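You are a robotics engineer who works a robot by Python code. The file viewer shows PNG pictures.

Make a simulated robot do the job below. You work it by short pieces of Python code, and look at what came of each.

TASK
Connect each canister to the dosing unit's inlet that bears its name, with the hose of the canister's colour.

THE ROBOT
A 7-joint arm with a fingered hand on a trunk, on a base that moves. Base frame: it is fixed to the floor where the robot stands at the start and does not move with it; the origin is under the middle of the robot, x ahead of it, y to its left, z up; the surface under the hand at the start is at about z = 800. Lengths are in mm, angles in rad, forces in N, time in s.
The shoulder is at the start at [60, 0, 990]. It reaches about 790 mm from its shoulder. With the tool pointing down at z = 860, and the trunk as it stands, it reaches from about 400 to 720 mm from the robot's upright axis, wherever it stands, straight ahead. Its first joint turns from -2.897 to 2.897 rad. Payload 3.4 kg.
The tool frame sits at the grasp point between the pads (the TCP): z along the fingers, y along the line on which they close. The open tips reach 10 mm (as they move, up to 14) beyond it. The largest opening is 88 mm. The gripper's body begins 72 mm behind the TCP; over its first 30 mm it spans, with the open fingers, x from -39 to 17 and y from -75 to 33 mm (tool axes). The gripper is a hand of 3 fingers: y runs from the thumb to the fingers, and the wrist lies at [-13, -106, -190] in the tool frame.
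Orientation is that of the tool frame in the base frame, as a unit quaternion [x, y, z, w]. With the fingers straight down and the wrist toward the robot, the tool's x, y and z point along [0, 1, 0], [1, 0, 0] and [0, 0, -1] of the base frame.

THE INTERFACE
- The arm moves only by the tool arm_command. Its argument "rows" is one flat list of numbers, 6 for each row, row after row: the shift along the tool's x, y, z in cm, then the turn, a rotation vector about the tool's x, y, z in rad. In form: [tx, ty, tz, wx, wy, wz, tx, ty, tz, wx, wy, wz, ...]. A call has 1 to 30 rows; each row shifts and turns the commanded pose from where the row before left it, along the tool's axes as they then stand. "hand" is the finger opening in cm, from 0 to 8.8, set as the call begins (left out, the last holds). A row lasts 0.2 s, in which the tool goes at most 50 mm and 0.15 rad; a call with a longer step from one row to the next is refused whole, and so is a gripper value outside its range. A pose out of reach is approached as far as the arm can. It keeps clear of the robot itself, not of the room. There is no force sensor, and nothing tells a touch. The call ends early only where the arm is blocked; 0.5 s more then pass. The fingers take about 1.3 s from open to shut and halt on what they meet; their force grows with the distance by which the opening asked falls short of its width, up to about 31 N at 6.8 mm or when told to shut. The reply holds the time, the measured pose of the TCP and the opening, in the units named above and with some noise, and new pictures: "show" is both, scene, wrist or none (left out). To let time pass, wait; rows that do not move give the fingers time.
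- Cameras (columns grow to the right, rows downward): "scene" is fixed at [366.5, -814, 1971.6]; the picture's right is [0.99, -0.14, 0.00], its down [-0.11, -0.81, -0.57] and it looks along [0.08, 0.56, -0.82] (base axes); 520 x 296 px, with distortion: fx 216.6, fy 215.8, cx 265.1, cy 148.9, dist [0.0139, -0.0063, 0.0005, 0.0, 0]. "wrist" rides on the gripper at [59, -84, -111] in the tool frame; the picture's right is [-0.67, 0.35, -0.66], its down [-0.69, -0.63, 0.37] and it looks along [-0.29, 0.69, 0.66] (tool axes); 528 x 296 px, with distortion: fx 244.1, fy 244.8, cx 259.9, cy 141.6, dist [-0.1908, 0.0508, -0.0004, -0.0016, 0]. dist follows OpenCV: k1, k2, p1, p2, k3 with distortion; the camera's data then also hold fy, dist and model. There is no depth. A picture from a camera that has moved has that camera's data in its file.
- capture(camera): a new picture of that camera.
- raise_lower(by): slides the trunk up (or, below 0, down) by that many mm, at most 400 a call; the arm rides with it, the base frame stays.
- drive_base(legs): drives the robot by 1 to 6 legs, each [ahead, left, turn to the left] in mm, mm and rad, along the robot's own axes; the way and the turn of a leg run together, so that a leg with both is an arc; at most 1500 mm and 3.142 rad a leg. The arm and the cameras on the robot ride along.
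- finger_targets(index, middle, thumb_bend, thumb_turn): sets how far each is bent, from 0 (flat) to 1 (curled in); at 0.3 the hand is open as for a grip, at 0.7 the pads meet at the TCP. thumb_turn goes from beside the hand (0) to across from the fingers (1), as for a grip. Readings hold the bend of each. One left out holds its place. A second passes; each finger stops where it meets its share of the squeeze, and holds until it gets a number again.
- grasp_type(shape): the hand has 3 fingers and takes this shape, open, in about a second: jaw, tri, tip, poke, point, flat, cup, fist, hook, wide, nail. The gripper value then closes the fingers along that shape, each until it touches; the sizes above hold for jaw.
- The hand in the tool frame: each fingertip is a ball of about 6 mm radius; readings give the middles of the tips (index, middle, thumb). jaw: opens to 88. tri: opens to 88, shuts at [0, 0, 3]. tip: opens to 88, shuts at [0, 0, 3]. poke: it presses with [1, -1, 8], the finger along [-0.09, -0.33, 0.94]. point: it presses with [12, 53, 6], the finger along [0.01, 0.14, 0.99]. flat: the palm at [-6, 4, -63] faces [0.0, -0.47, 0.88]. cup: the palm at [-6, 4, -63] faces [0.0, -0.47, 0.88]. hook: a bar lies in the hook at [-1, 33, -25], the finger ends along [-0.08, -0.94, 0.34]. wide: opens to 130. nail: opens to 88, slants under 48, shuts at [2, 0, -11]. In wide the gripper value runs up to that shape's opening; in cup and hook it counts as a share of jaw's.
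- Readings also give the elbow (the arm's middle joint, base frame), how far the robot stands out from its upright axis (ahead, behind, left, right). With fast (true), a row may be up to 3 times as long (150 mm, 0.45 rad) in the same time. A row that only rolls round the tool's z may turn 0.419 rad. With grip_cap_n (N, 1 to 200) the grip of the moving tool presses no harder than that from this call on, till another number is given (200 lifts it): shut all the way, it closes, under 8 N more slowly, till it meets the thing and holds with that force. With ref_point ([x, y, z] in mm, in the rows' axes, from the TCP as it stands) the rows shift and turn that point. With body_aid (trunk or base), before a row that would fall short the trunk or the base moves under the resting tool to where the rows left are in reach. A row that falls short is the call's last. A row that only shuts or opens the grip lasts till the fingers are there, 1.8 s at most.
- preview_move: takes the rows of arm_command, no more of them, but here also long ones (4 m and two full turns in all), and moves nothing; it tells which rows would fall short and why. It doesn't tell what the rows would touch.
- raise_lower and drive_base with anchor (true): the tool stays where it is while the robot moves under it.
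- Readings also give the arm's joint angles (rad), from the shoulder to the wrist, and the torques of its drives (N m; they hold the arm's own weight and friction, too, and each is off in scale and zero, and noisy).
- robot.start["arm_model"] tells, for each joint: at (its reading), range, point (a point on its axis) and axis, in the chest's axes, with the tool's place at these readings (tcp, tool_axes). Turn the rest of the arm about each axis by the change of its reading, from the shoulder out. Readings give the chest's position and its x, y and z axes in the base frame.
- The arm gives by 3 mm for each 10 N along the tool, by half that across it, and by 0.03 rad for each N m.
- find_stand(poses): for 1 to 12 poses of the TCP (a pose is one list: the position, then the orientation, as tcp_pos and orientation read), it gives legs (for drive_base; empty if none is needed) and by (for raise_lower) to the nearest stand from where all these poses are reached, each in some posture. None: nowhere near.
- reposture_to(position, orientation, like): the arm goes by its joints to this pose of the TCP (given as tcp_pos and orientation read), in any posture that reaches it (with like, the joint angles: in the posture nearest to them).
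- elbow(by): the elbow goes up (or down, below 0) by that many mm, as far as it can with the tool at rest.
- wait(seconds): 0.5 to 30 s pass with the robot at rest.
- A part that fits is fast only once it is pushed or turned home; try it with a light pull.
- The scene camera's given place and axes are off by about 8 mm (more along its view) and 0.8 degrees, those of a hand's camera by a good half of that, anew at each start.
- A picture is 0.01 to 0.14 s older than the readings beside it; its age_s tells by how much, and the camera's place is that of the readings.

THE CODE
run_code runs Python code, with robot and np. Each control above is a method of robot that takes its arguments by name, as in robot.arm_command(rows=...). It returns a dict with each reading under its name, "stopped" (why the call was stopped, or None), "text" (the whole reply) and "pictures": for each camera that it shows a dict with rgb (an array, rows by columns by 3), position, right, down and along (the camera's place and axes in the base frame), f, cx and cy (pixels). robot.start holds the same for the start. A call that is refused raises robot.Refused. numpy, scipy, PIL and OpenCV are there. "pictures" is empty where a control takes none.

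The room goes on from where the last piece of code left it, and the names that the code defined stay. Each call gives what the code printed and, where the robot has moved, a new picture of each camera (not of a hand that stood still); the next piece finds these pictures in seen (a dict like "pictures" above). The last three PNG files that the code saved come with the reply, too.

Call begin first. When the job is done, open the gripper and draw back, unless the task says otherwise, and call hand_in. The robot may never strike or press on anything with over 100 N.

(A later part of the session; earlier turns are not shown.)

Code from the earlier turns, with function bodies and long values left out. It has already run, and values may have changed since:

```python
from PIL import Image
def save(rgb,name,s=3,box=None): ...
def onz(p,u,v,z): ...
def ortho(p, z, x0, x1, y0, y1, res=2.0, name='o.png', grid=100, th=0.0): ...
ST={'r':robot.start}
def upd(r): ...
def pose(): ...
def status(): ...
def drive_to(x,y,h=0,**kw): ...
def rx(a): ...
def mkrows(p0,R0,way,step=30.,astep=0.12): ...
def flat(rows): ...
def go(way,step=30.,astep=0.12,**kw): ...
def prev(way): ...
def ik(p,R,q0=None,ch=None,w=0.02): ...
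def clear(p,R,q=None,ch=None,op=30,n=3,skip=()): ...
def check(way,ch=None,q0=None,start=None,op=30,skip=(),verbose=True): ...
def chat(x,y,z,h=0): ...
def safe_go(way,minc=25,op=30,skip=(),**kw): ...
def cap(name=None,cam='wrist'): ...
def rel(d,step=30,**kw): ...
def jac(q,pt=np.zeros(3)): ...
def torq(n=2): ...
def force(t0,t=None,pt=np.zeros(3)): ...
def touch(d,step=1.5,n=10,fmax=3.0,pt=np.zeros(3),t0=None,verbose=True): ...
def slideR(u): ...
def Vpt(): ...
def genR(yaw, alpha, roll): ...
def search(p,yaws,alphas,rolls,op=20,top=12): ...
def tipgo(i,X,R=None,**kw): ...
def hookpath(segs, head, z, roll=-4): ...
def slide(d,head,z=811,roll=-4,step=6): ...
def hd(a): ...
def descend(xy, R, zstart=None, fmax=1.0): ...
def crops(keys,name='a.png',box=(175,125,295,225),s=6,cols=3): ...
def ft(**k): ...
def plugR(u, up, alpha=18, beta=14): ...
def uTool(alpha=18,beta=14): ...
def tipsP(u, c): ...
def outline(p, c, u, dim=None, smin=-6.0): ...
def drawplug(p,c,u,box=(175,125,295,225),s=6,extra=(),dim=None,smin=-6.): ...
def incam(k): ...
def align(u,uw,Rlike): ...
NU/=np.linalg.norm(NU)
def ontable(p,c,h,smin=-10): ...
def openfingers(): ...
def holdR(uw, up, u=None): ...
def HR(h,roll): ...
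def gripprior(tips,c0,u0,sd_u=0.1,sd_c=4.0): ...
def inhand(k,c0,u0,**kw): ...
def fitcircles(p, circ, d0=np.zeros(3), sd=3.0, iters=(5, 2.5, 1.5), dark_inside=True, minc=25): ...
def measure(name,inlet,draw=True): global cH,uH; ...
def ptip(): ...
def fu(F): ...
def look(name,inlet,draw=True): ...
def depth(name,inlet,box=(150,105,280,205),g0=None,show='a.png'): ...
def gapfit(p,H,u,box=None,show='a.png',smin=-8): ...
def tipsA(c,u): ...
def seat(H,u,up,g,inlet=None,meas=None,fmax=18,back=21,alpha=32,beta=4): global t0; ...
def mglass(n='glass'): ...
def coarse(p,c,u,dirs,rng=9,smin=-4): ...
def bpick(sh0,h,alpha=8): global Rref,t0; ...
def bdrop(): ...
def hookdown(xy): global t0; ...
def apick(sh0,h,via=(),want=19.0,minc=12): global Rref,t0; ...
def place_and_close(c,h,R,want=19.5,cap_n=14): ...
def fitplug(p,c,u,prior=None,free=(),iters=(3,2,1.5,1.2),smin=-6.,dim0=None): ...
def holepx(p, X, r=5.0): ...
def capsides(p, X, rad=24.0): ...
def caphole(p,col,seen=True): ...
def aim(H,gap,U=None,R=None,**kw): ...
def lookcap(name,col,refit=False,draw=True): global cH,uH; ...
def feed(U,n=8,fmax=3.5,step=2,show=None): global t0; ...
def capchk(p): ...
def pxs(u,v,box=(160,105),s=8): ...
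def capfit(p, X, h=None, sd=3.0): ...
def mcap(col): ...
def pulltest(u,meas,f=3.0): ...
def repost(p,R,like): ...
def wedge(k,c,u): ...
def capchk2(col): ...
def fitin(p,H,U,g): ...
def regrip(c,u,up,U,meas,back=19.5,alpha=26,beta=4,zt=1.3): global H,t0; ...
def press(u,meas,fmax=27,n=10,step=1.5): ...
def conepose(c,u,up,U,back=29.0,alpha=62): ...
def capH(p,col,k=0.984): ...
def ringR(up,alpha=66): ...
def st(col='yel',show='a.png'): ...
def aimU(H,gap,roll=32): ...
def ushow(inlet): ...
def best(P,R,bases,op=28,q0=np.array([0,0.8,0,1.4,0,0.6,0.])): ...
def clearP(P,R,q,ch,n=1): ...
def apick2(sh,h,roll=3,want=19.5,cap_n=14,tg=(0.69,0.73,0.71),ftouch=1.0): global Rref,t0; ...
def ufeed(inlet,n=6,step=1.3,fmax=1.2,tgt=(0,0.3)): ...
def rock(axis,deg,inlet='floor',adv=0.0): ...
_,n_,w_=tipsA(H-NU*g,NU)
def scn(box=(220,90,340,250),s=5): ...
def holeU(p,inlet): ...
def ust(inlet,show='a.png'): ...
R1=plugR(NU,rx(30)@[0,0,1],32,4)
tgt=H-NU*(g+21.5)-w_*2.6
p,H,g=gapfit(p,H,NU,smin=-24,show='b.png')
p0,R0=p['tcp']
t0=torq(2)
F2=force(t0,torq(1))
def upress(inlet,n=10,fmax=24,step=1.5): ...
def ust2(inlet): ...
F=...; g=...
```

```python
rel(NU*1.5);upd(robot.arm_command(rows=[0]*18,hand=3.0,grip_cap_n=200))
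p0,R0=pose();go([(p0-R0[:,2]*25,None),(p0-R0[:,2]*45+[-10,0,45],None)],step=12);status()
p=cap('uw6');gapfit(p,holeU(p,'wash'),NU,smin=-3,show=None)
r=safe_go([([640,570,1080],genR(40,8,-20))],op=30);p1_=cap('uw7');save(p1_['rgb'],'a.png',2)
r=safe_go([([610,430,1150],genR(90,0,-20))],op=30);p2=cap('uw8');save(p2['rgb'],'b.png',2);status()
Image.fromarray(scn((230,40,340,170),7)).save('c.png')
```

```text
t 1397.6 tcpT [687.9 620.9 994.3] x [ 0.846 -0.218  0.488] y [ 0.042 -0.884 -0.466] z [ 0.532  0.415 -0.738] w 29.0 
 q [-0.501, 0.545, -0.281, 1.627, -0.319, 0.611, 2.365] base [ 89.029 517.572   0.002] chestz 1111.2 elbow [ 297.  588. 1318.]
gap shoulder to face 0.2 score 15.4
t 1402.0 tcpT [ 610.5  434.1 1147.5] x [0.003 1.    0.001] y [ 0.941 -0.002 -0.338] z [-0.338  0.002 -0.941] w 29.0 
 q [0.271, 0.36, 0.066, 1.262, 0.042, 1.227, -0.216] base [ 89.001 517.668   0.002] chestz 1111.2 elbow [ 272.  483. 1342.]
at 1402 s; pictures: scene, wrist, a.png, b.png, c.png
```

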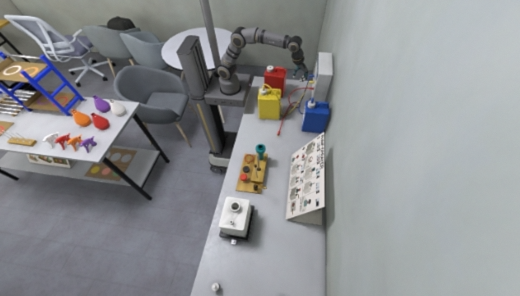

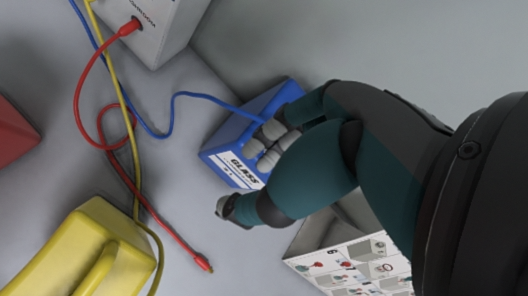

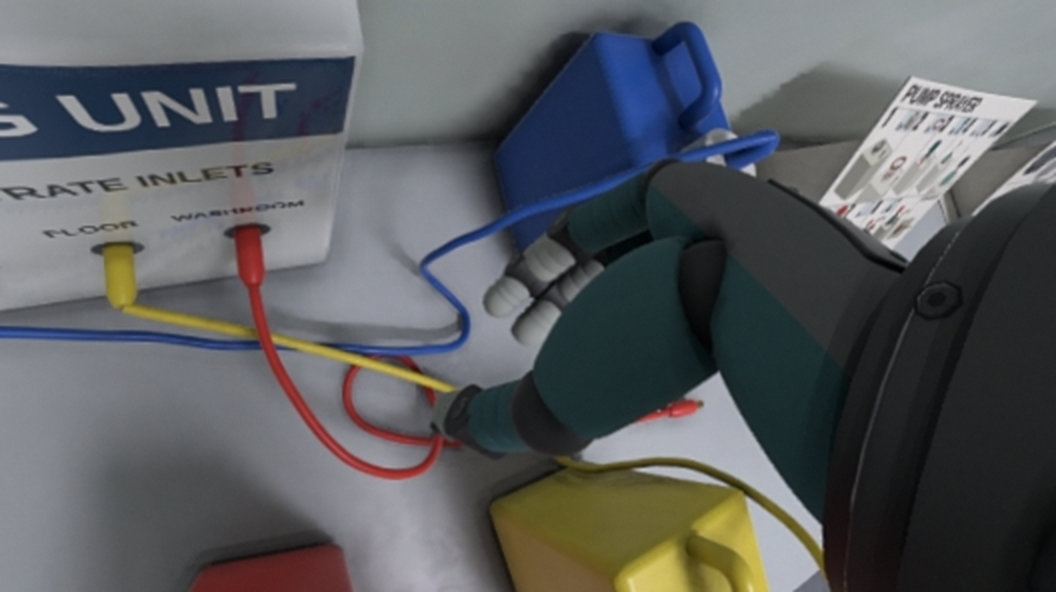

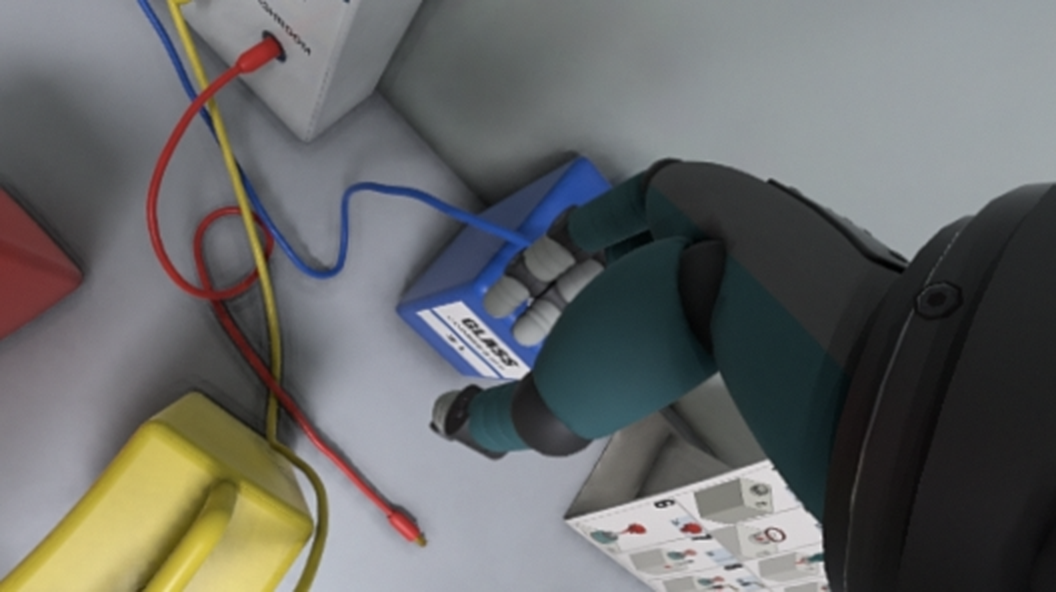

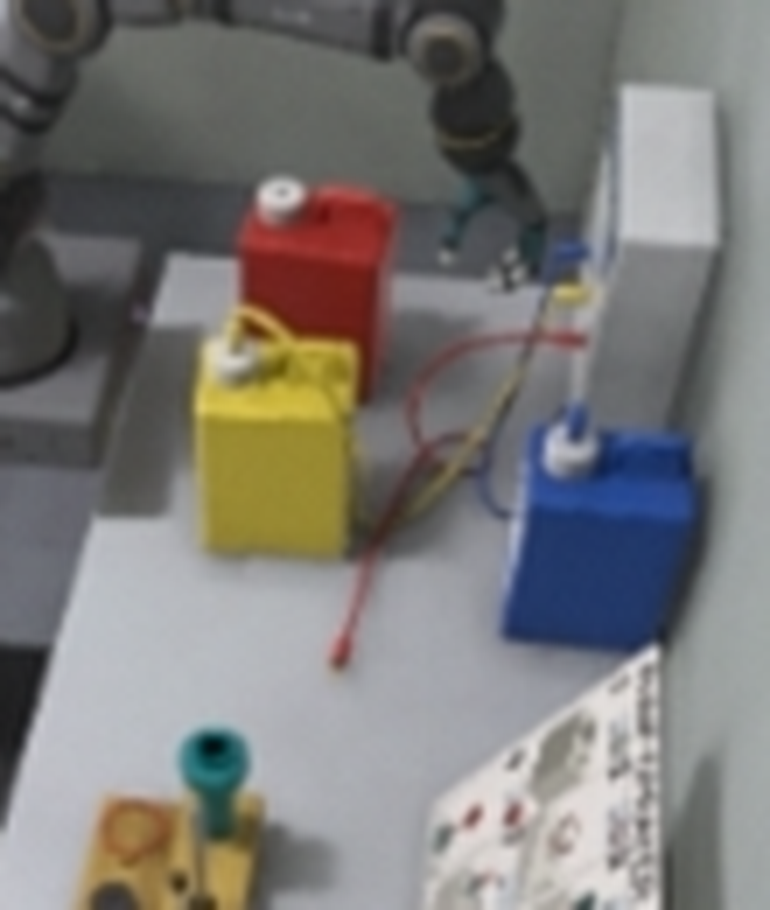

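```python
X=onz(p2,208,267,807.7);print(X)
r=safe_go([([570,500,1220],genR(90,0,0))],op=30)
r=drive_to(-90,250);status()
Rb=genR(85,8,0)
r=safe_go([([480,240,1050],Rb),([555,215,900],Rb)],op=30);status();print(clear(*pose(),ST['r']['joint angles']))
p=cap('rb1');save(p['rgb'],'a.png',2)
```

```text
[527.717 251.155 807.7  ]
t 1405.8 tcpT [ 379.9  223.3 1222. ] x [ 0.004  1.    -0.002] y [ 1.    -0.004 -0.004] z [-0.004 -0.002 -1.   ] w 29.0 
 q [0.218, -0.117, 0.113, 1.679, 0.087, 0.941, -0.127] base [-101.524  237.996   -0.001] chestz 1111.7 elbow [ -39.  243. 1372.]
t 1409.0 tcpT [557.3 217.2 898.5] x [0.081 0.987 0.139] y [ 0.997 -0.082  0.001] z [ 0.013  0.139 -0.99 ] w 29.0 
 q [0.211, 0.892, 0.154, 1.347, 0.133, 0.269, -0.145] base [-101.456  238.12    -0.001] chestz 1111.7 elbow [ 179.  198. 1251.]
[(101, 'teal', 'cuff'), (104, 'yel', 'cam'), (108, 'table', 'fi')]
at 1409 s; pictures: scene, wrist, a.png
```

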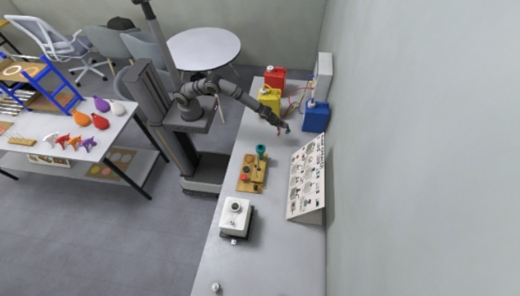

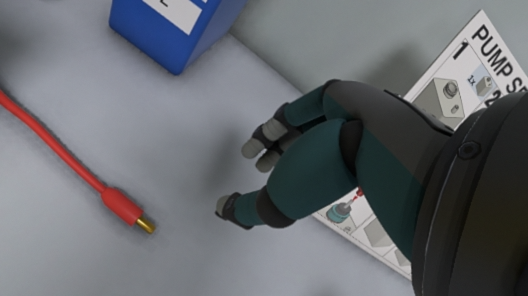

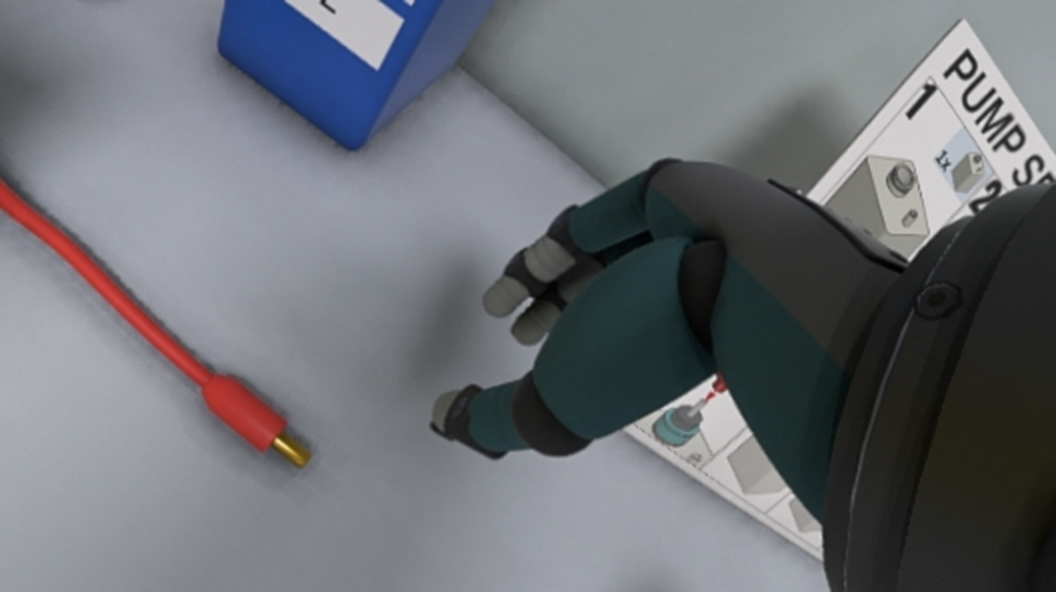

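```python
X=onz(p,137,217,807.7);X2=onz(p,103,192,807.7);h=np.degrees(np.arctan2(*(X-X2)[1::-1]))%360;sh,h=ontable(p,X[:2],h,smin=-20)
Image.fromarray(drawplug(p,sh,hd(h),smin=-24,box=(80,170,180,250),s=8)).save('a.png')
xy=sh[:2]-hd(h)[:2]*15.5;Rb=genR(h-180,8,0)
way=[(np.r_[xy,840],Rb),(np.r_[xy,812],Rb),(np.r_[xy,828],Rb),([540,170,828],genR(65,8,0)),([450,190,828],genR(30,8,0)),([350,235,828],genR(-4,8,-8))]
res=check(way,op=28,skip=('table',));prev(way)
```

```text
shoulder [526.8 253.2 807.7] heading 262.5 rms 0.15
  -> [529. 269. 840.] ikerr 0.0 q [ 0.02  0.93  0.03  1.5   0.2   0.05 -0.03] worst (46, 'yel', 'cam')
  -> [529. 269. 812.] ikerr 0.0 q [ 0.03  1.01  0.05  1.47  0.19  0.01 -0.03] worst (46, 'yel', 'cam')
  -> [529. 269. 828.] ikerr 0.0 q [ 0.02  0.96  0.04  1.49  0.19  0.03 -0.03] worst (46, 'yel', 'cam')
  -> [540. 170. 828.] ikerr 0.0 q [ 0.01  1.01 -0.17  1.41  0.31  0.08  0.13] worst (62, 'teal', 'cuff')
  -> [450. 190. 828.] ikerr 0.0 q [-0.78  1.12 -0.88  1.78  0.68  0.24  0.84] worst (70, 'kit', 'fi')
  -> [350. 235. 828.] ikerr 0.0 q [-1.14  1.18 -1.06  1.98  0.77  0.65  1.43] worst (42, 'yel', 'fore')
every row is in reach
fingertips at the last pose, as now bent (base frame): [[397.0, 105.0, 823.0], [384.0, 110.0, 822.0], [408.0, 147.0, 829.0]]
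at 1409 s; pictures: scene, wrist, a.png
```

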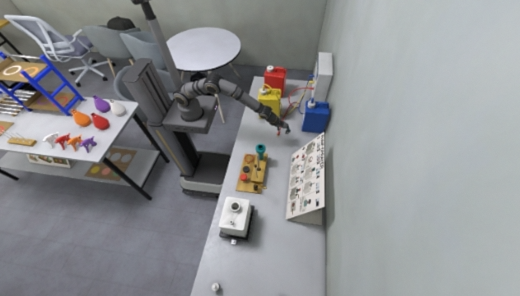

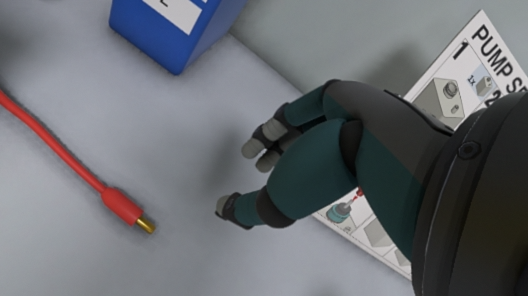

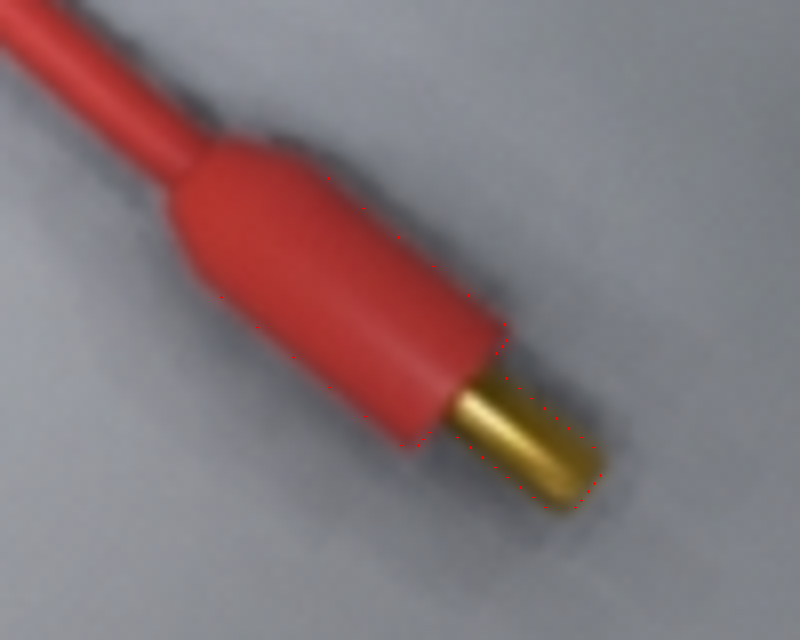

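```python
go([(np.r_[xy,860],Rb)],step=15);bpick(sh,h);status();ims=[scn((230,40,340,170),6)]
t0=torq(2)
for w in ([535,215,828],[540,165,828]):
    go([(w,None)],step=10);F=force(t0,torq(1));print(F.round(1),ST['r']['width']);ims.append(scn((230,40,340,170),6))
    if np.linalg.norm(F[:2])>2.5: break
Image.fromarray(np.hstack(ims)).save('a.png');status()
```

```text
0 [530.8 269.  813.4] F [-0.2 -0.2  0.2] w 29.0 tipz [810.8 809.2 810.7]
1 [531.4 269.9 811.3] F [-0.4 -0.1  0.5] w 29.0 tipz [808.7 807.1 808.6]
2 [529.8 270.1 811.9] F [0.  0.  0.7] w 29.0 tipz [809.3 807.7 809.2]
3 [531.1 269.2 810.8] F [-0.   0.5  3. ] w 29.2 tipz [808.3 806.7 808. ]
[[-22.7 -22.1 810.2]
 [ -8.6 -21.3 807. ]
 [-17.3  21.1 809.9]]
9.9 [[6.4, 10.9, 3.4], [-9.1, 11.6, 2.7], [0.6, -12.1, 3.5]]
9.8 [[6.4, 10.9, 3.4], [-7.5, 13.1, 2.5], [0.6, -12.1, 3.5]]
t 1424.6 tcpT [529.3 270.3 822.5] x [0.128 0.981 0.144] y [ 0.992 -0.13   0.001] z [ 0.02   0.143 -0.99 ] w 9.8 
 q [0.026, 0.979, 0.049, 1.478, 0.166, 0.026, 0.0] base [-101.456  238.12    -0.001] chestz 1111.7 elbow [ 197.  236. 1229.]
[-0.  -0.6 -0.4] 10.4
[ 0.1 -1.  -1.1] 10.3
t 1430.0 tcpT [538.1 164.6 827.7] x [0.128 0.981 0.144] y [ 0.992 -0.13  -0.002] z [ 0.017  0.143 -0.99 ] w 10.3 
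 q [0.398, 1.051, 0.271, 1.361, 0.042, 0.126, -0.199] base [-101.456  238.12    -0.001] chestz 1111.3 elbow [ 187.  153. 1213.]
at 1430 s; pictures: scene, wrist, a.png
```

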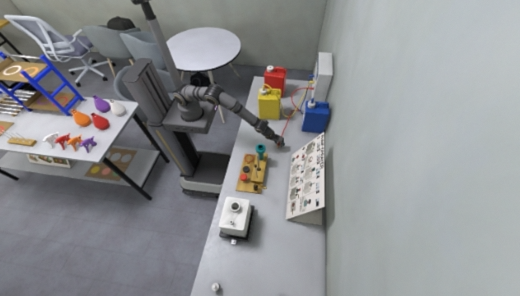

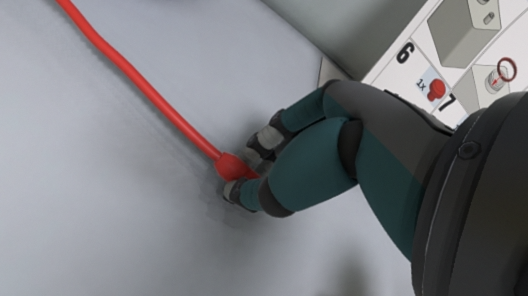

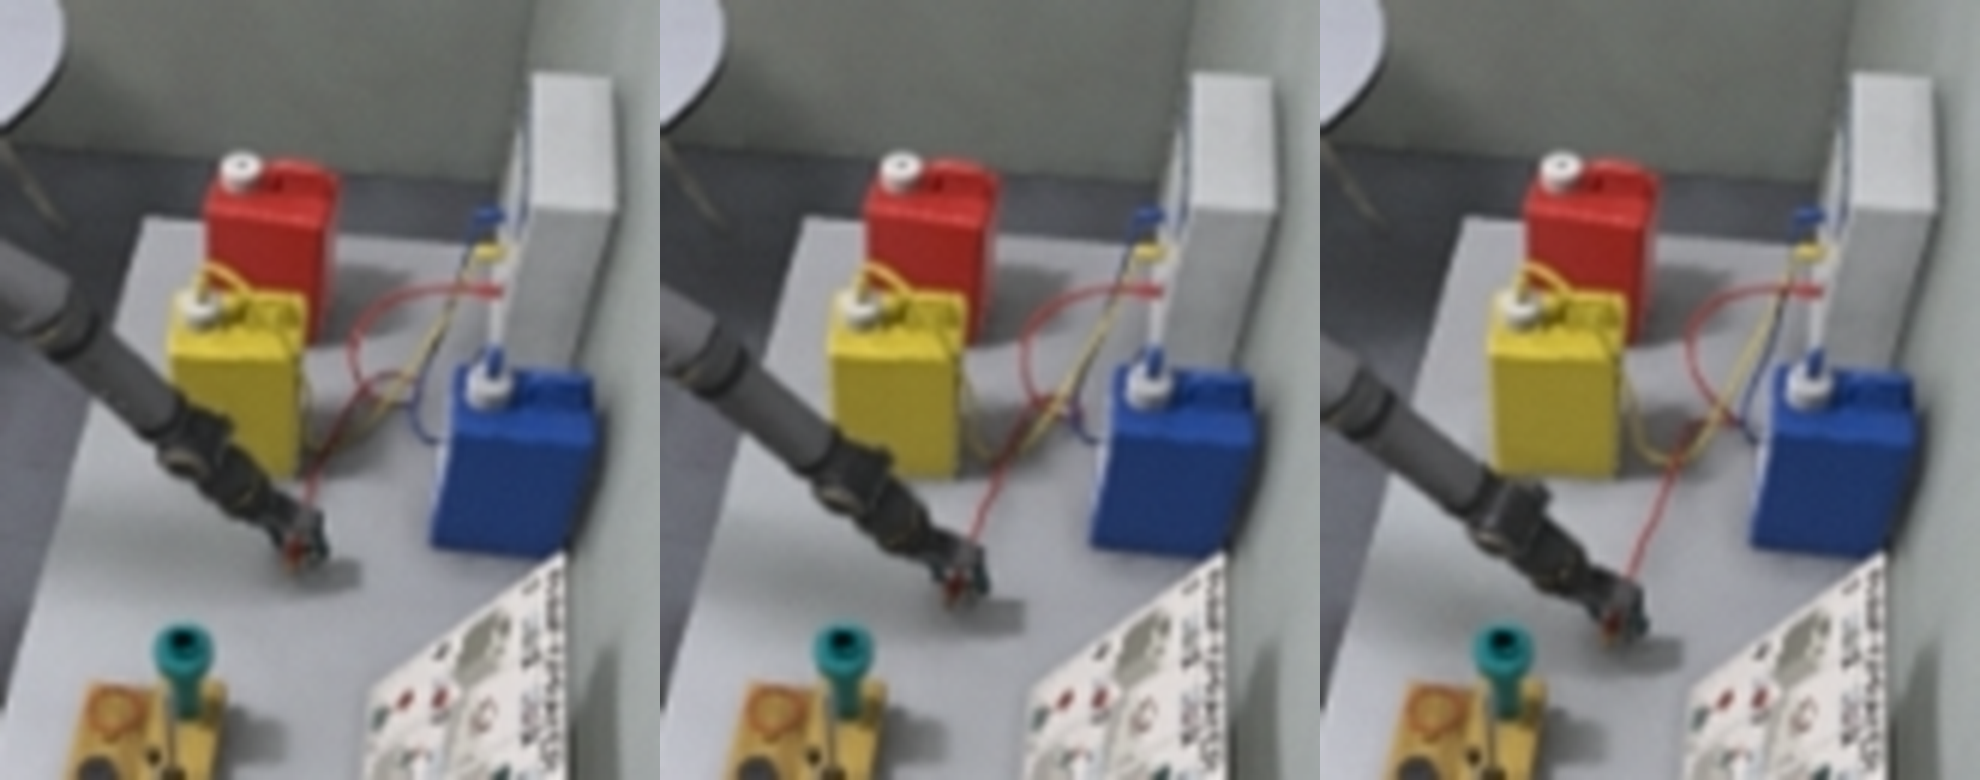

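```python
ims=[]
for w in [([450,190,826],genR(35,8,0)),([352,238,824],genR(-4,8,-8))]:
    r=safe_go([w],minc=15,op=15,skip=('table',),step=10,astep=0.06);ims.append(scn((230,40,340,170),6))
    if r is None: break
status();print(ST['r']['fingertips'],clear(*pose(),ST['r']['joint angles'],op=15,skip=('table',)))
if r is not None:
    bdrop();rel([0,0,45],step=15);p=cap('rb2');ims.append(scn((230,40,340,170),6));status()
Image.fromarray(np.hstack(ims)).save('a.png')
```

```text
t 1436.6 tcpT [351.2 237.7 823.2] x [ 0.987 -0.084  0.138] y [-0.064 -0.988 -0.141] z [ 0.148  0.13  -0.98 ] w 9.9 
 q [-1.164, 1.236, -1.089, 1.97, 0.862, 0.686, 1.389] base [-101.456  238.12    -0.001] chestz 1111.2 elbow [  90.  461. 1183.]
[[3.6, 10.5, 2.2], [-9.0, 12.7, 3.3], [0.1, -12.3, 3.4]] [(39, 'yel', 'fore'), (63, 'yeltop', 'fore'), (83, 'yelarch', 'fore')]
[[355.38  226.308 811.187]
 [340.221 227.355 808.63 ]
 [351.291 249.655 813.301]] 9.0
t 1442.4 tcpT [351.9 236.7 884.4] x [ 0.987 -0.084  0.138] y [-0.064 -0.988 -0.143] z [ 0.148  0.132 -0.98 ] w 25.2 
 q [-1.246, 1.145, -1.251, 2.009, 0.78, 0.805, 1.36] base [-101.456  238.12    -0.001] chestz 1111.9 elbow [  71.  457. 1211.]
at 1442 s; pictures: scene, wrist, a.png
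```

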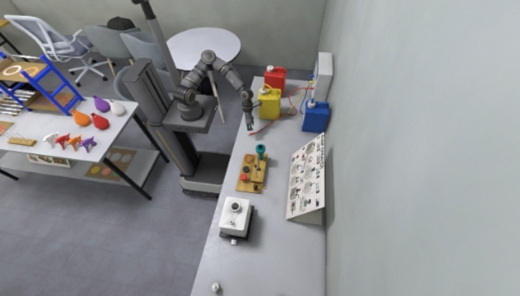

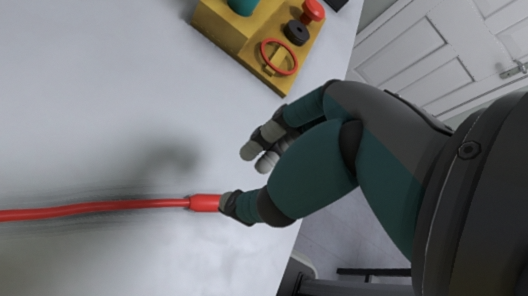

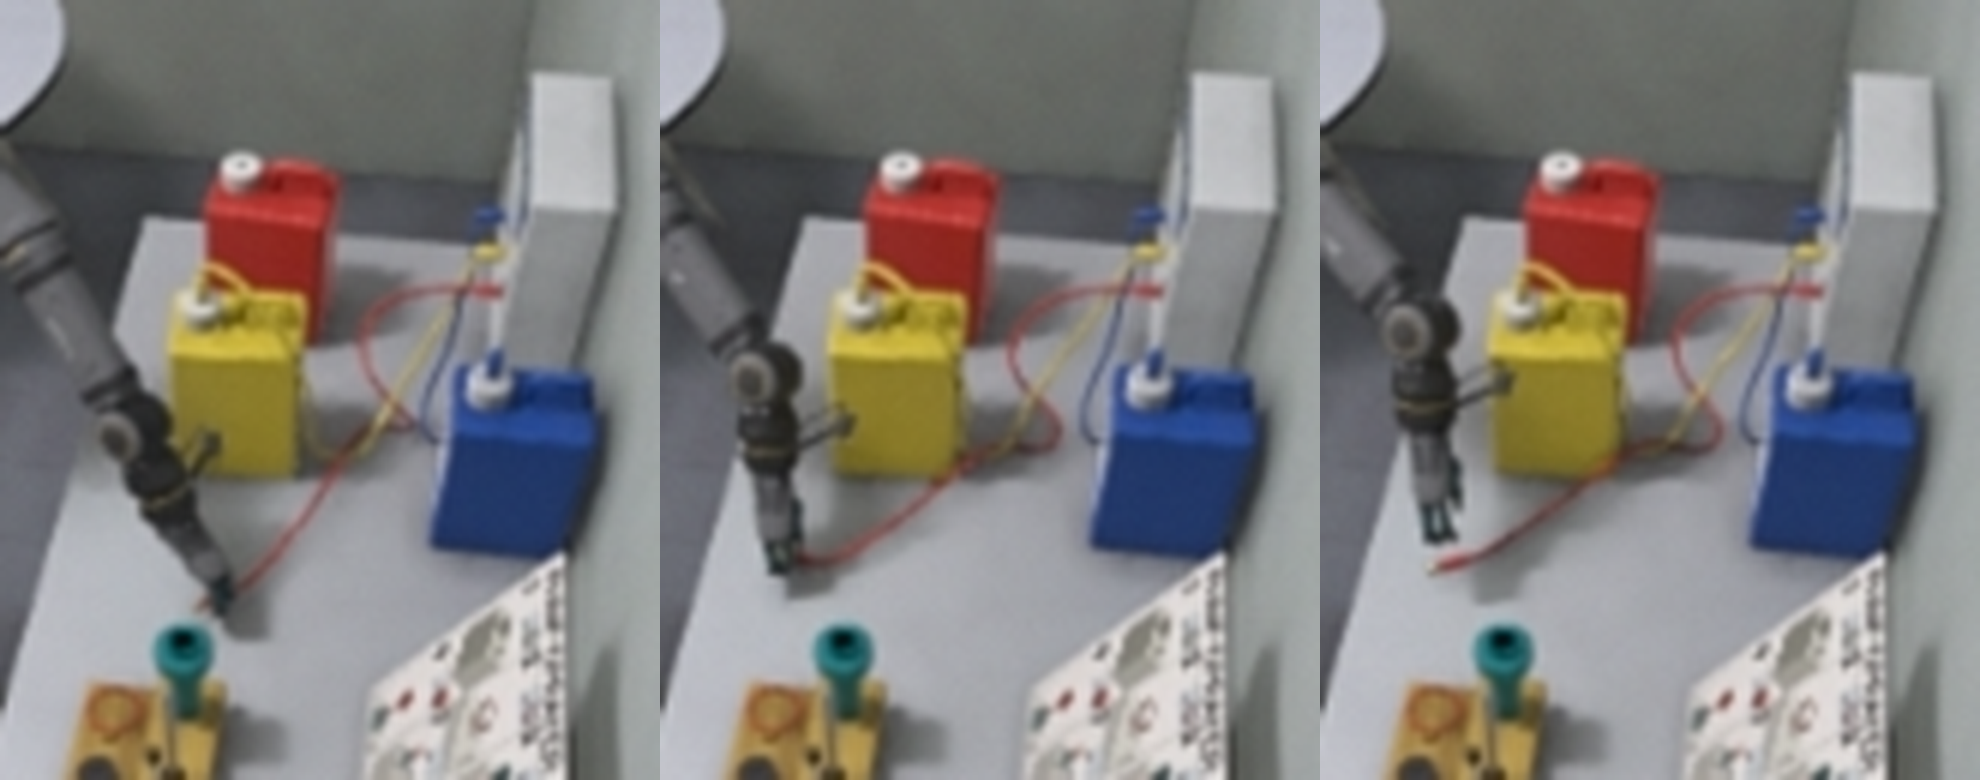

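```python
X=onz(p,220,203,807.7);X2=onz(p,188,203,807.7);print(X,np.degrees(np.arctan2(*(X-X2)[1::-1]))%360)
for w in [([350,230,1000],genR(30,8,0)),([420,250,1130],genR(80,0,0)),([540,370,1170],genR(100,0,-20))]:
    r=safe_go([w],op=26)
    if r is None: break
status();p=cap('rb3');save(p['rgb'],'a.png',4,box=(0,0,264,296))
```

```text
[338.954 234.834 807.7  ] 211.78131049948098
NOT GOING (118, 'yelarch', 'fi') 31.991354471379434
t 1446.5 tcpT [ 422.2  249.1 1128.9] x [ 0.17   0.985 -0.003] y [ 0.985 -0.17  -0.002] z [-0.003 -0.003 -1.   ] w 25.2 
 q [-1.312, 0.241, -1.415, 1.791, 0.236, 0.679, 0.01] base [-101.456  238.12    -0.001] chestz 1111.9 elbow [  11.  294. 1364.]
at 1447 s; pictures: scene, wrist, a.png
```

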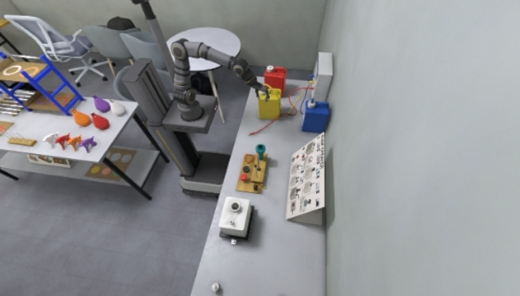

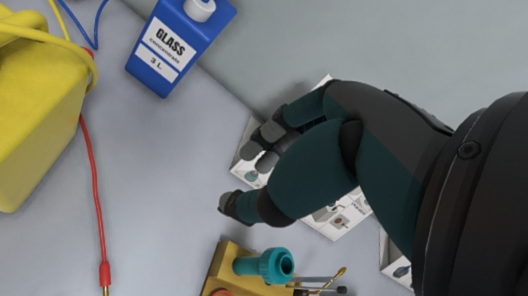

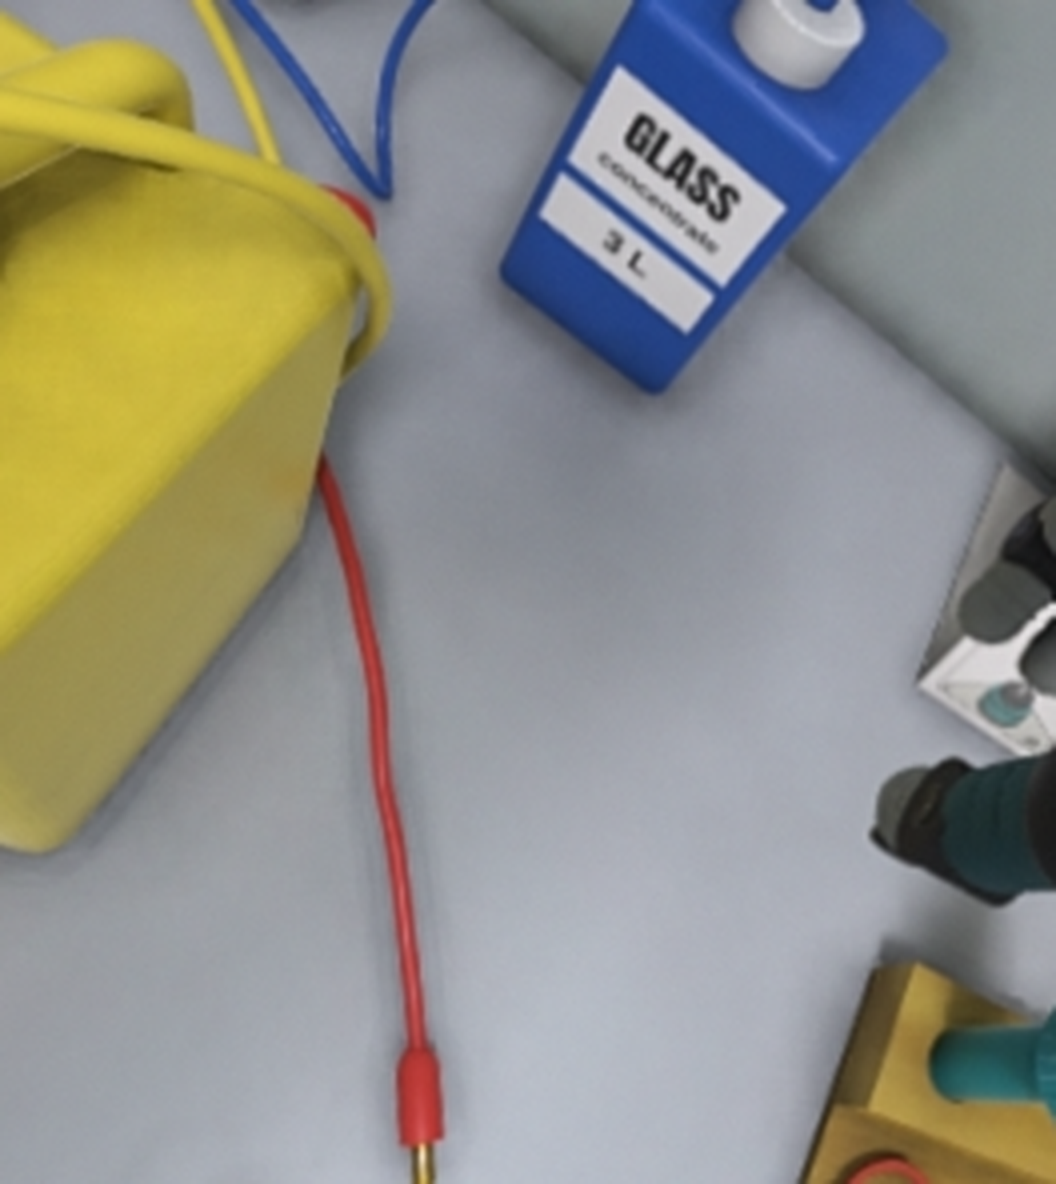

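```python
sh,h=ontable(p,[339,235],212,smin=-20)
r=drive_to(20,250)
r=safe_go([([610,400,1110],genR(125,0,-10))],op=26);status();p=cap('rb3');save(p['rgb'],'a.png',4,box=(0,0,264,296))
```

```text
shoulder [332.9 232.4 807.7] heading 211.5 rms 0.14
t 1450.0 tcpT [ 611.1  402.1 1110.8] x [-0.571  0.821  0.002] y [ 0.808  0.562 -0.174] z [-0.144 -0.097 -0.985] w 25.2 
 q [-0.607, 0.672, -0.705, 1.082, 0.709, 1.143, -0.682] base [ 27.791 252.39   -0.002] chestz 1112.5 elbow [ 250.  337. 1298.]
at 1450 s; pictures: scene, wrist, a.png
```

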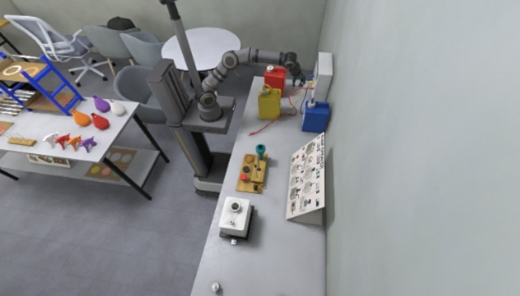

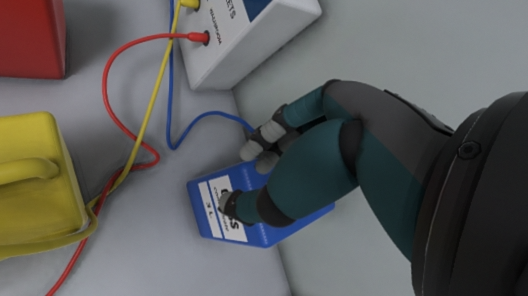

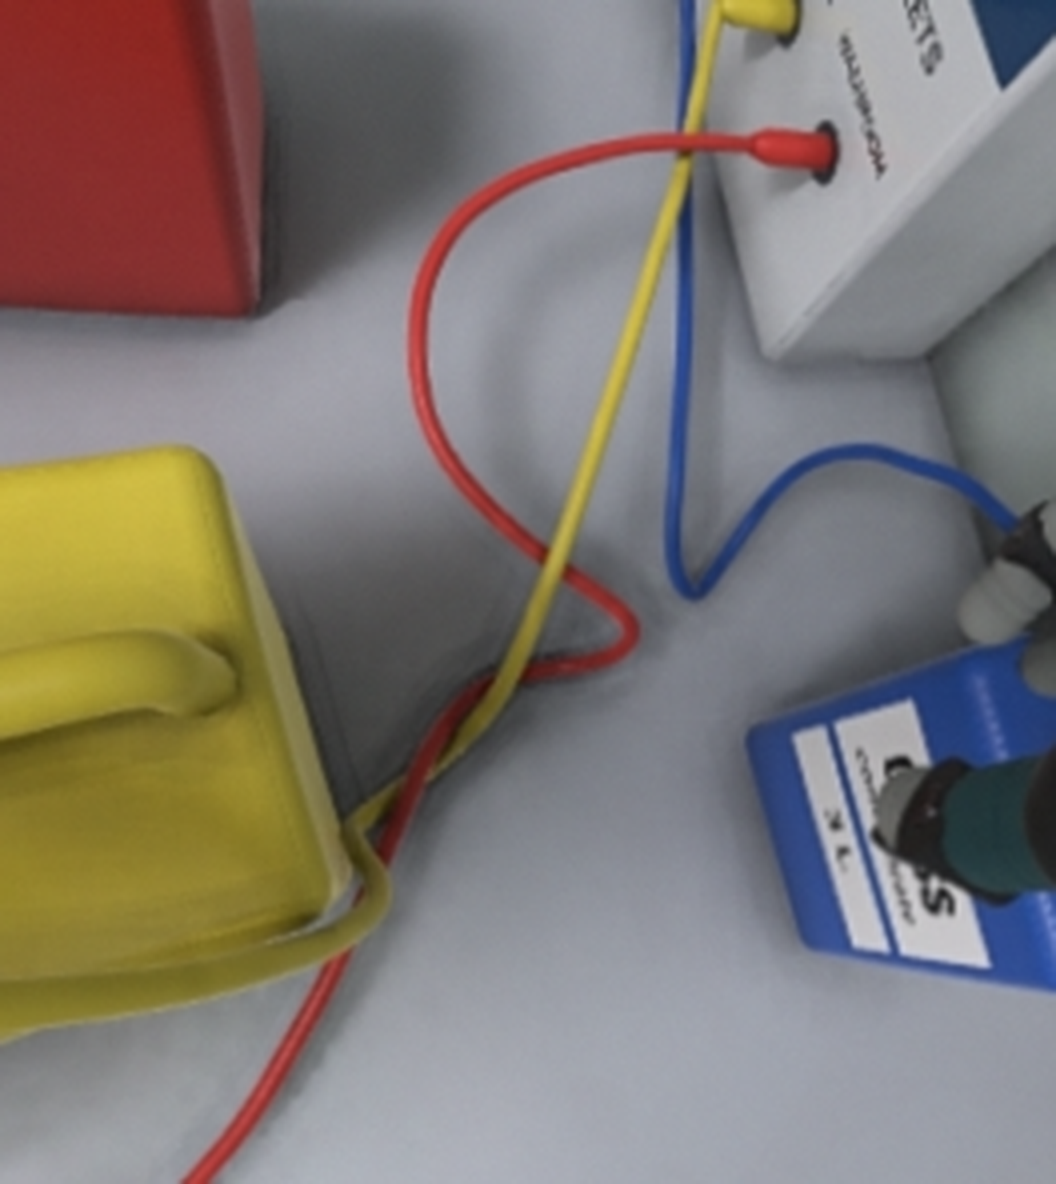

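```python
r=safe_go([([500,280,1180],genR(120,0,0))],op=26)
ps=cap('sc',cam='scene');ortho(ps,450,-800,400,0,1300,2,'a.png',100);save(ps['rgb'],'b.png',5,box=(100,20,280,200))
print({k:v for k,v in ST['r'].items() if 'stand' in k or 'out' in k})
Ra=plugR(hd(h),[0,0,1],16,14);P=np.r_[sh[:2]-hd(h)[:2]*19.5,811]
for b in ((-100,250),(-60,200),(-20,250),(-60,150)):
    ch=chat(b[0],b[1],1110);q,e=ik(P,Ra,np.array([0.4,1.2,0.3,1.2,0.2,1.3,-2.4]),ch);print(b,round(e,1),q.round(2),clear(P,Ra,q,ch,30,3,('table',)))
```

```text
{"joints allow a turn about the tool's z of": [2.618, -1.396], 'stands out': [525.0, 269.0, 275.0, 276.0]}
(-100, 250) 0.0 [ 0.22  1.28  0.24  1.01  0.05  1.57 -2.35] [(71, 'teal', 'cam'), (97, 'kit', 'cam'), (98, 'yel', 'body2')]
(-60, 200) 0.0 [ 0.19  1.13  0.29  1.33  0.08  1.38 -2.28] [(71, 'teal', 'cam'), (97, 'kit', 'cam'), (98, 'yel', 'body2')]
(-20, 250) 0.0 [ 0.31  1.02  0.26  1.55  0.04  1.3  -2.38] [(71, 'teal', 'cam'), (97, 'kit', 'cam'), (98, 'yel', 'body2')]
(-60, 150) 0.0 [ 0.1   1.15  0.32  1.31  0.11  1.36 -2.2 ] [(71, 'teal', 'cam'), (97, 'kit', 'cam'), (98, 'yel', 'body2')]
at 1452 s; pictures: scene, wrist, a.png, b.png
```

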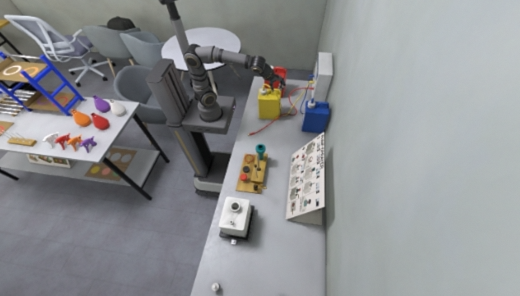

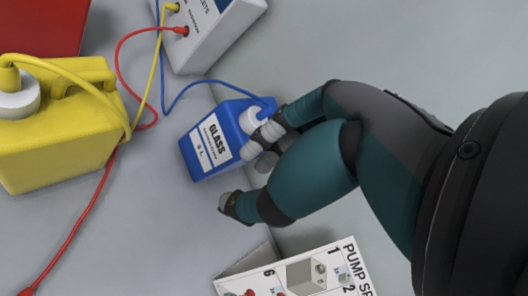

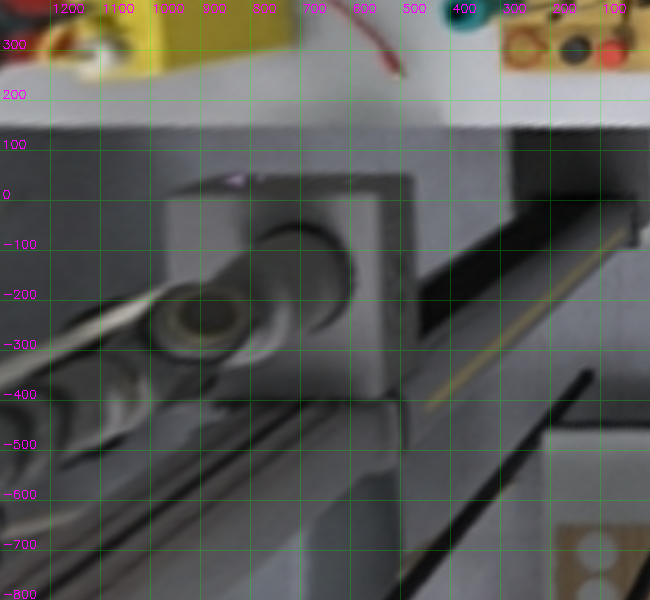

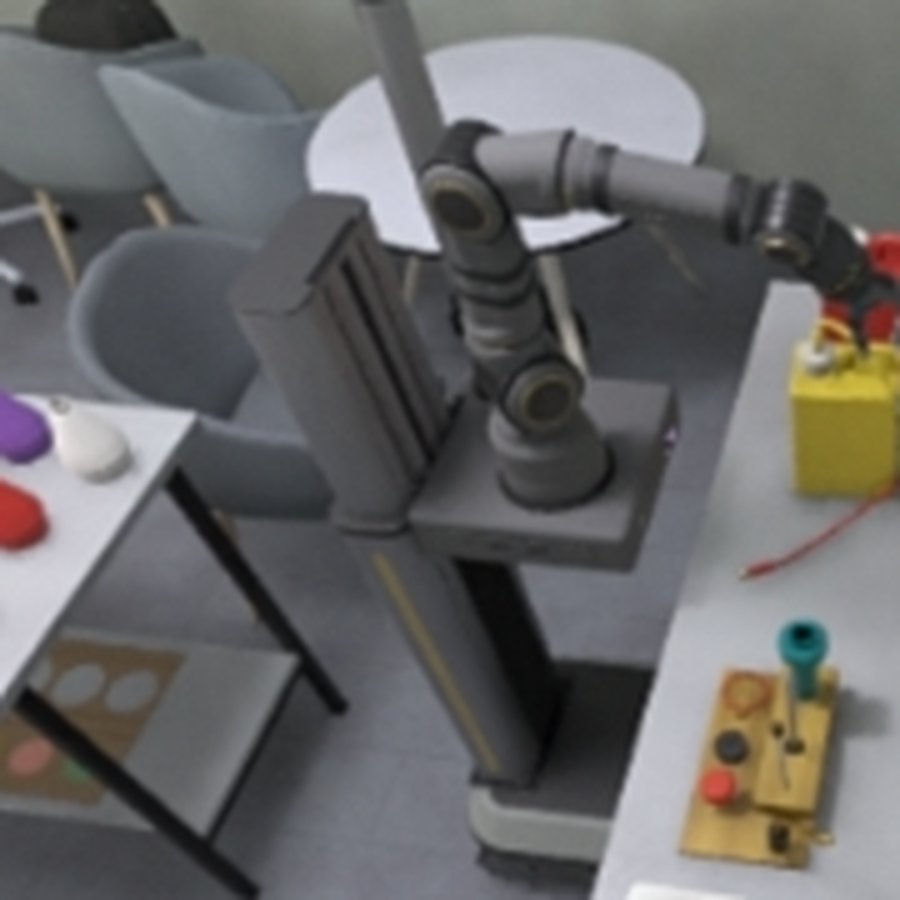

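```python
print('chair leg',onz(ps,186,146,0),'seat',onz(ps,189,112,450),onz(ps,187,95,450),'arm',onz(ps,178,110,600),'round leg',onz(ps,223,121,0))
r=drive_to(-60,230);status()
way=[([400,240,1100],genR(170,8,0)),([352,245,960],Ra),(np.r_[P[:2],862],Ra)]
for w in way:
    r=safe_go([w],op=26,minc=15,step=25,skip=('table',))
    if r is None: break
status();print(clear(*pose(),ST['r']['joint angles'],op=30,skip=('table',)))
openfingers();p=cap('pk');sh,h=ontable(p,sh,h,smin=-8)
Image.fromarray(drawplug(p,sh,hd(h),smin=-24,box=(150,110,280,220),s=7)).save('a.png')
```

```text
chair leg [-502.612  583.235    0.   ] seat [-370.715  688.889  450.   ] [-475.346  918.851  450.   ] arm [-380.499  562.996  600.   ] round leg [-191.987 1009.739    0.   ]
t 1453.2 tcpT [ 409.1  257.6 1180. ] x [-0.505  0.863  0.002] y [ 0.863  0.505 -0.001] z [-0.002  0.001 -1.   ] w 25.2 
 q [-0.754, -0.094, -0.815, 1.761, 0.354, 0.929, -0.747] base [-64.342 228.951   0.001] chestz 1111.7 elbow [  12.  209. 1373.]
t 1459.2 tcpT [349.5 242.1 863.7] x [-0.669 -0.694  0.266] y [-0.706  0.705  0.063] z [-0.231 -0.146 -0.962] w 25.2 
 q [-0.281, 1.052, -0.494, 1.365, 0.634, 1.616, -2.67] base [-64.246 228.979   0.001] chestz 1112.8 elbow [ 235.  283. 1215.]
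[(74, 'teal', 'cam'), (99, 'yel', 'body2'), (140, 'kit', 'cam')]
{'index': 0.54, 'middle': 0.57, 'thumb_bend': 0.56, 'thumb_turn': 0.96} -> [0.54, 0.56, 0.56, 0.98] [[5.3, 23.2, 3.8], [-8.8, 21.0, 2.8], [5.3, -22.9, 3.6]] 30.8
shoulder [334.8 231.1 807.7] heading 210.4 rms 0.32
at 1460 s; pictures: scene, wrist, a.png
```

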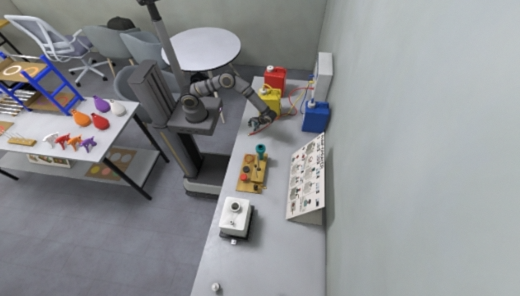

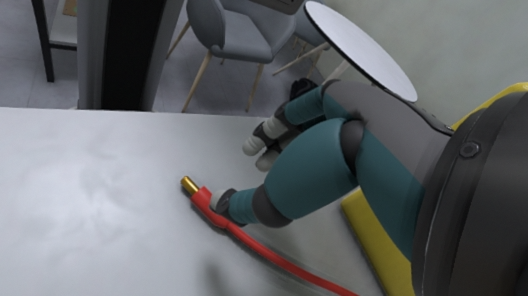

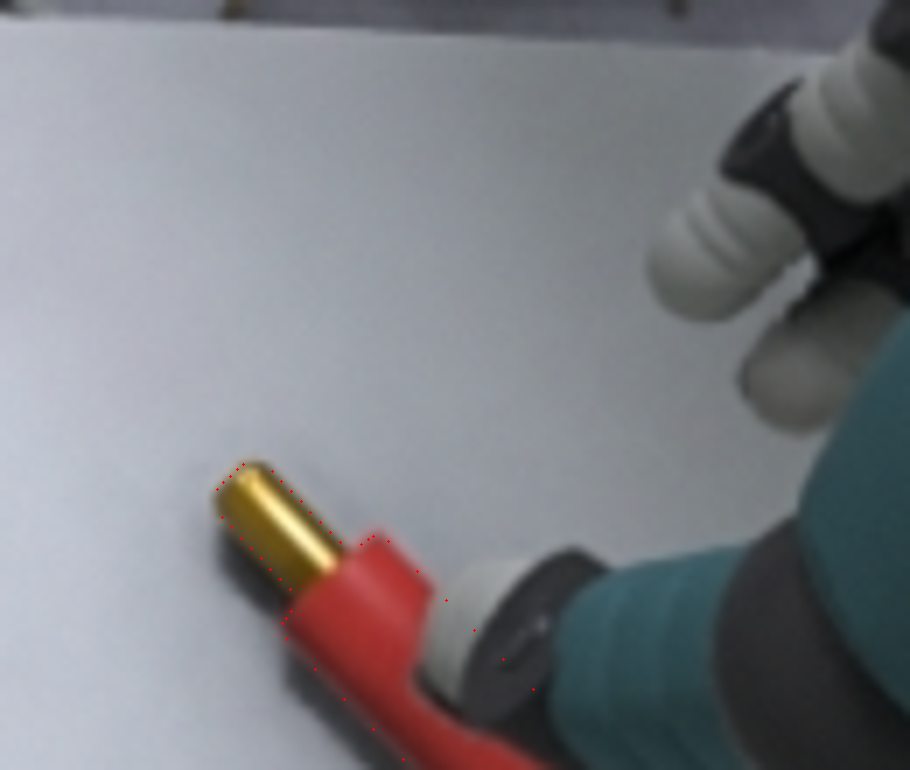

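```python
cH,uH=apick2(sh,h,roll=3);status();print(clear(*pose(),ST['r']['joint angles'],op=15,skip=('table',)))
```

```text
0 [352.2 241.1 814.1] F [ 0.1 -0.1  0. ] w 30.8 tipz [814.5 811.6 809.4]
1 [351.2 242.5 813.3] F [ 0.2 -0.2  0.1] w 30.8 tipz [813.7 810.8 808.6]
2 [351.2 242.9 813.5] F [-0.2 -0.7  1.1] w 30.7 tipz [813.9 810.9 809.3]
shoulder [334.8 230.2 807.7] heading 210.2 rms 0.34
along err 2.2 side 0.1 tcp z 811.6
shoulder [335.1 231.7 807.7] heading 209.9 rms 0.3
along err -0.1 side -0.8 tcp z 811.6
{'index': 0.6, 'middle': 0.63, 'thumb_bend': 0.62} -> [0.61, 0.64, 0.63, 0.98] [[4.3, 17.7, 2.4], [-8.3, 12.6, 2.9], [5.1, -15.7, 3.5]] 16.5
0 [350.5 240.3 810.4] F [ 0.1 -0.1  0.5] w 15.4 tipz [811.2 806.9 807.2]
1 [350.1 241.2 811. ] F [ 1.  -0.4  4.2] w 14.7 tipz [811.8 808.4 807. ]
[[ -8.7  16.8 811.8]
 [-20.2  20.4 808.4]
 [-16.  -12.3 807. ]]
{'index': 0.69, 'middle': 0.73, 'thumb_bend': 0.71} -> [0.61, 0.69, 0.7, 0.98] [[5.8, 12.9, 5.6], [-7.0, 8.3, 2.1], [6.3, -12.0, 4.0]] 10.1
shoulder [334.9 229.1 807.7] heading 205.5 rms 0.36
[[ -8.4  15.5 809.4]
 [-22.5  15.3 808.9]
 [-15.8  -9.6 808.7]]
in hand: shoulder [15.5  1.7 12.6] u [0.871 0.259 0.417] tip [29.4  5.9 19.3] rms 0.2 fingers s [ -8.8 -24.4 -16.2] d [12.2 11.6 11.7] r 3.84 7.93
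wedge 1.9
in hand: shoulder [15.6  0.9 11.8] u [0.867 0.251 0.431] tip [29.5  4.9 18.7] rms 0.19 fingers s [ -8.5 -24.  -16.5] d [12.7 12.2 12.3] r 3.8 7.87
[[6.1, 11.0, 5.4], [-8.3, 6.6, 0.8], [4.8, -15.1, 4.6]] 10.3 wedge 1.0
t 1496.0 tcpT [349.6 241.6 823.2] x [-0.676 -0.691  0.255] y [-0.689  0.716  0.113] z [-0.261 -0.099 -0.96 ] w 10.3 
 q [-0.216, 1.199, -0.45, 1.262, 0.681, 1.607, -2.688] base [-64.246 228.979   0.001] chestz 1116.1 elbow [ 248.  267. 1182.]
[(63, 'teal', 'cam'), (98, 'kit', 'cam'), (103, 'yel', 'body2')]
at 1496 s; pictures: scene, wrist, a.png
```

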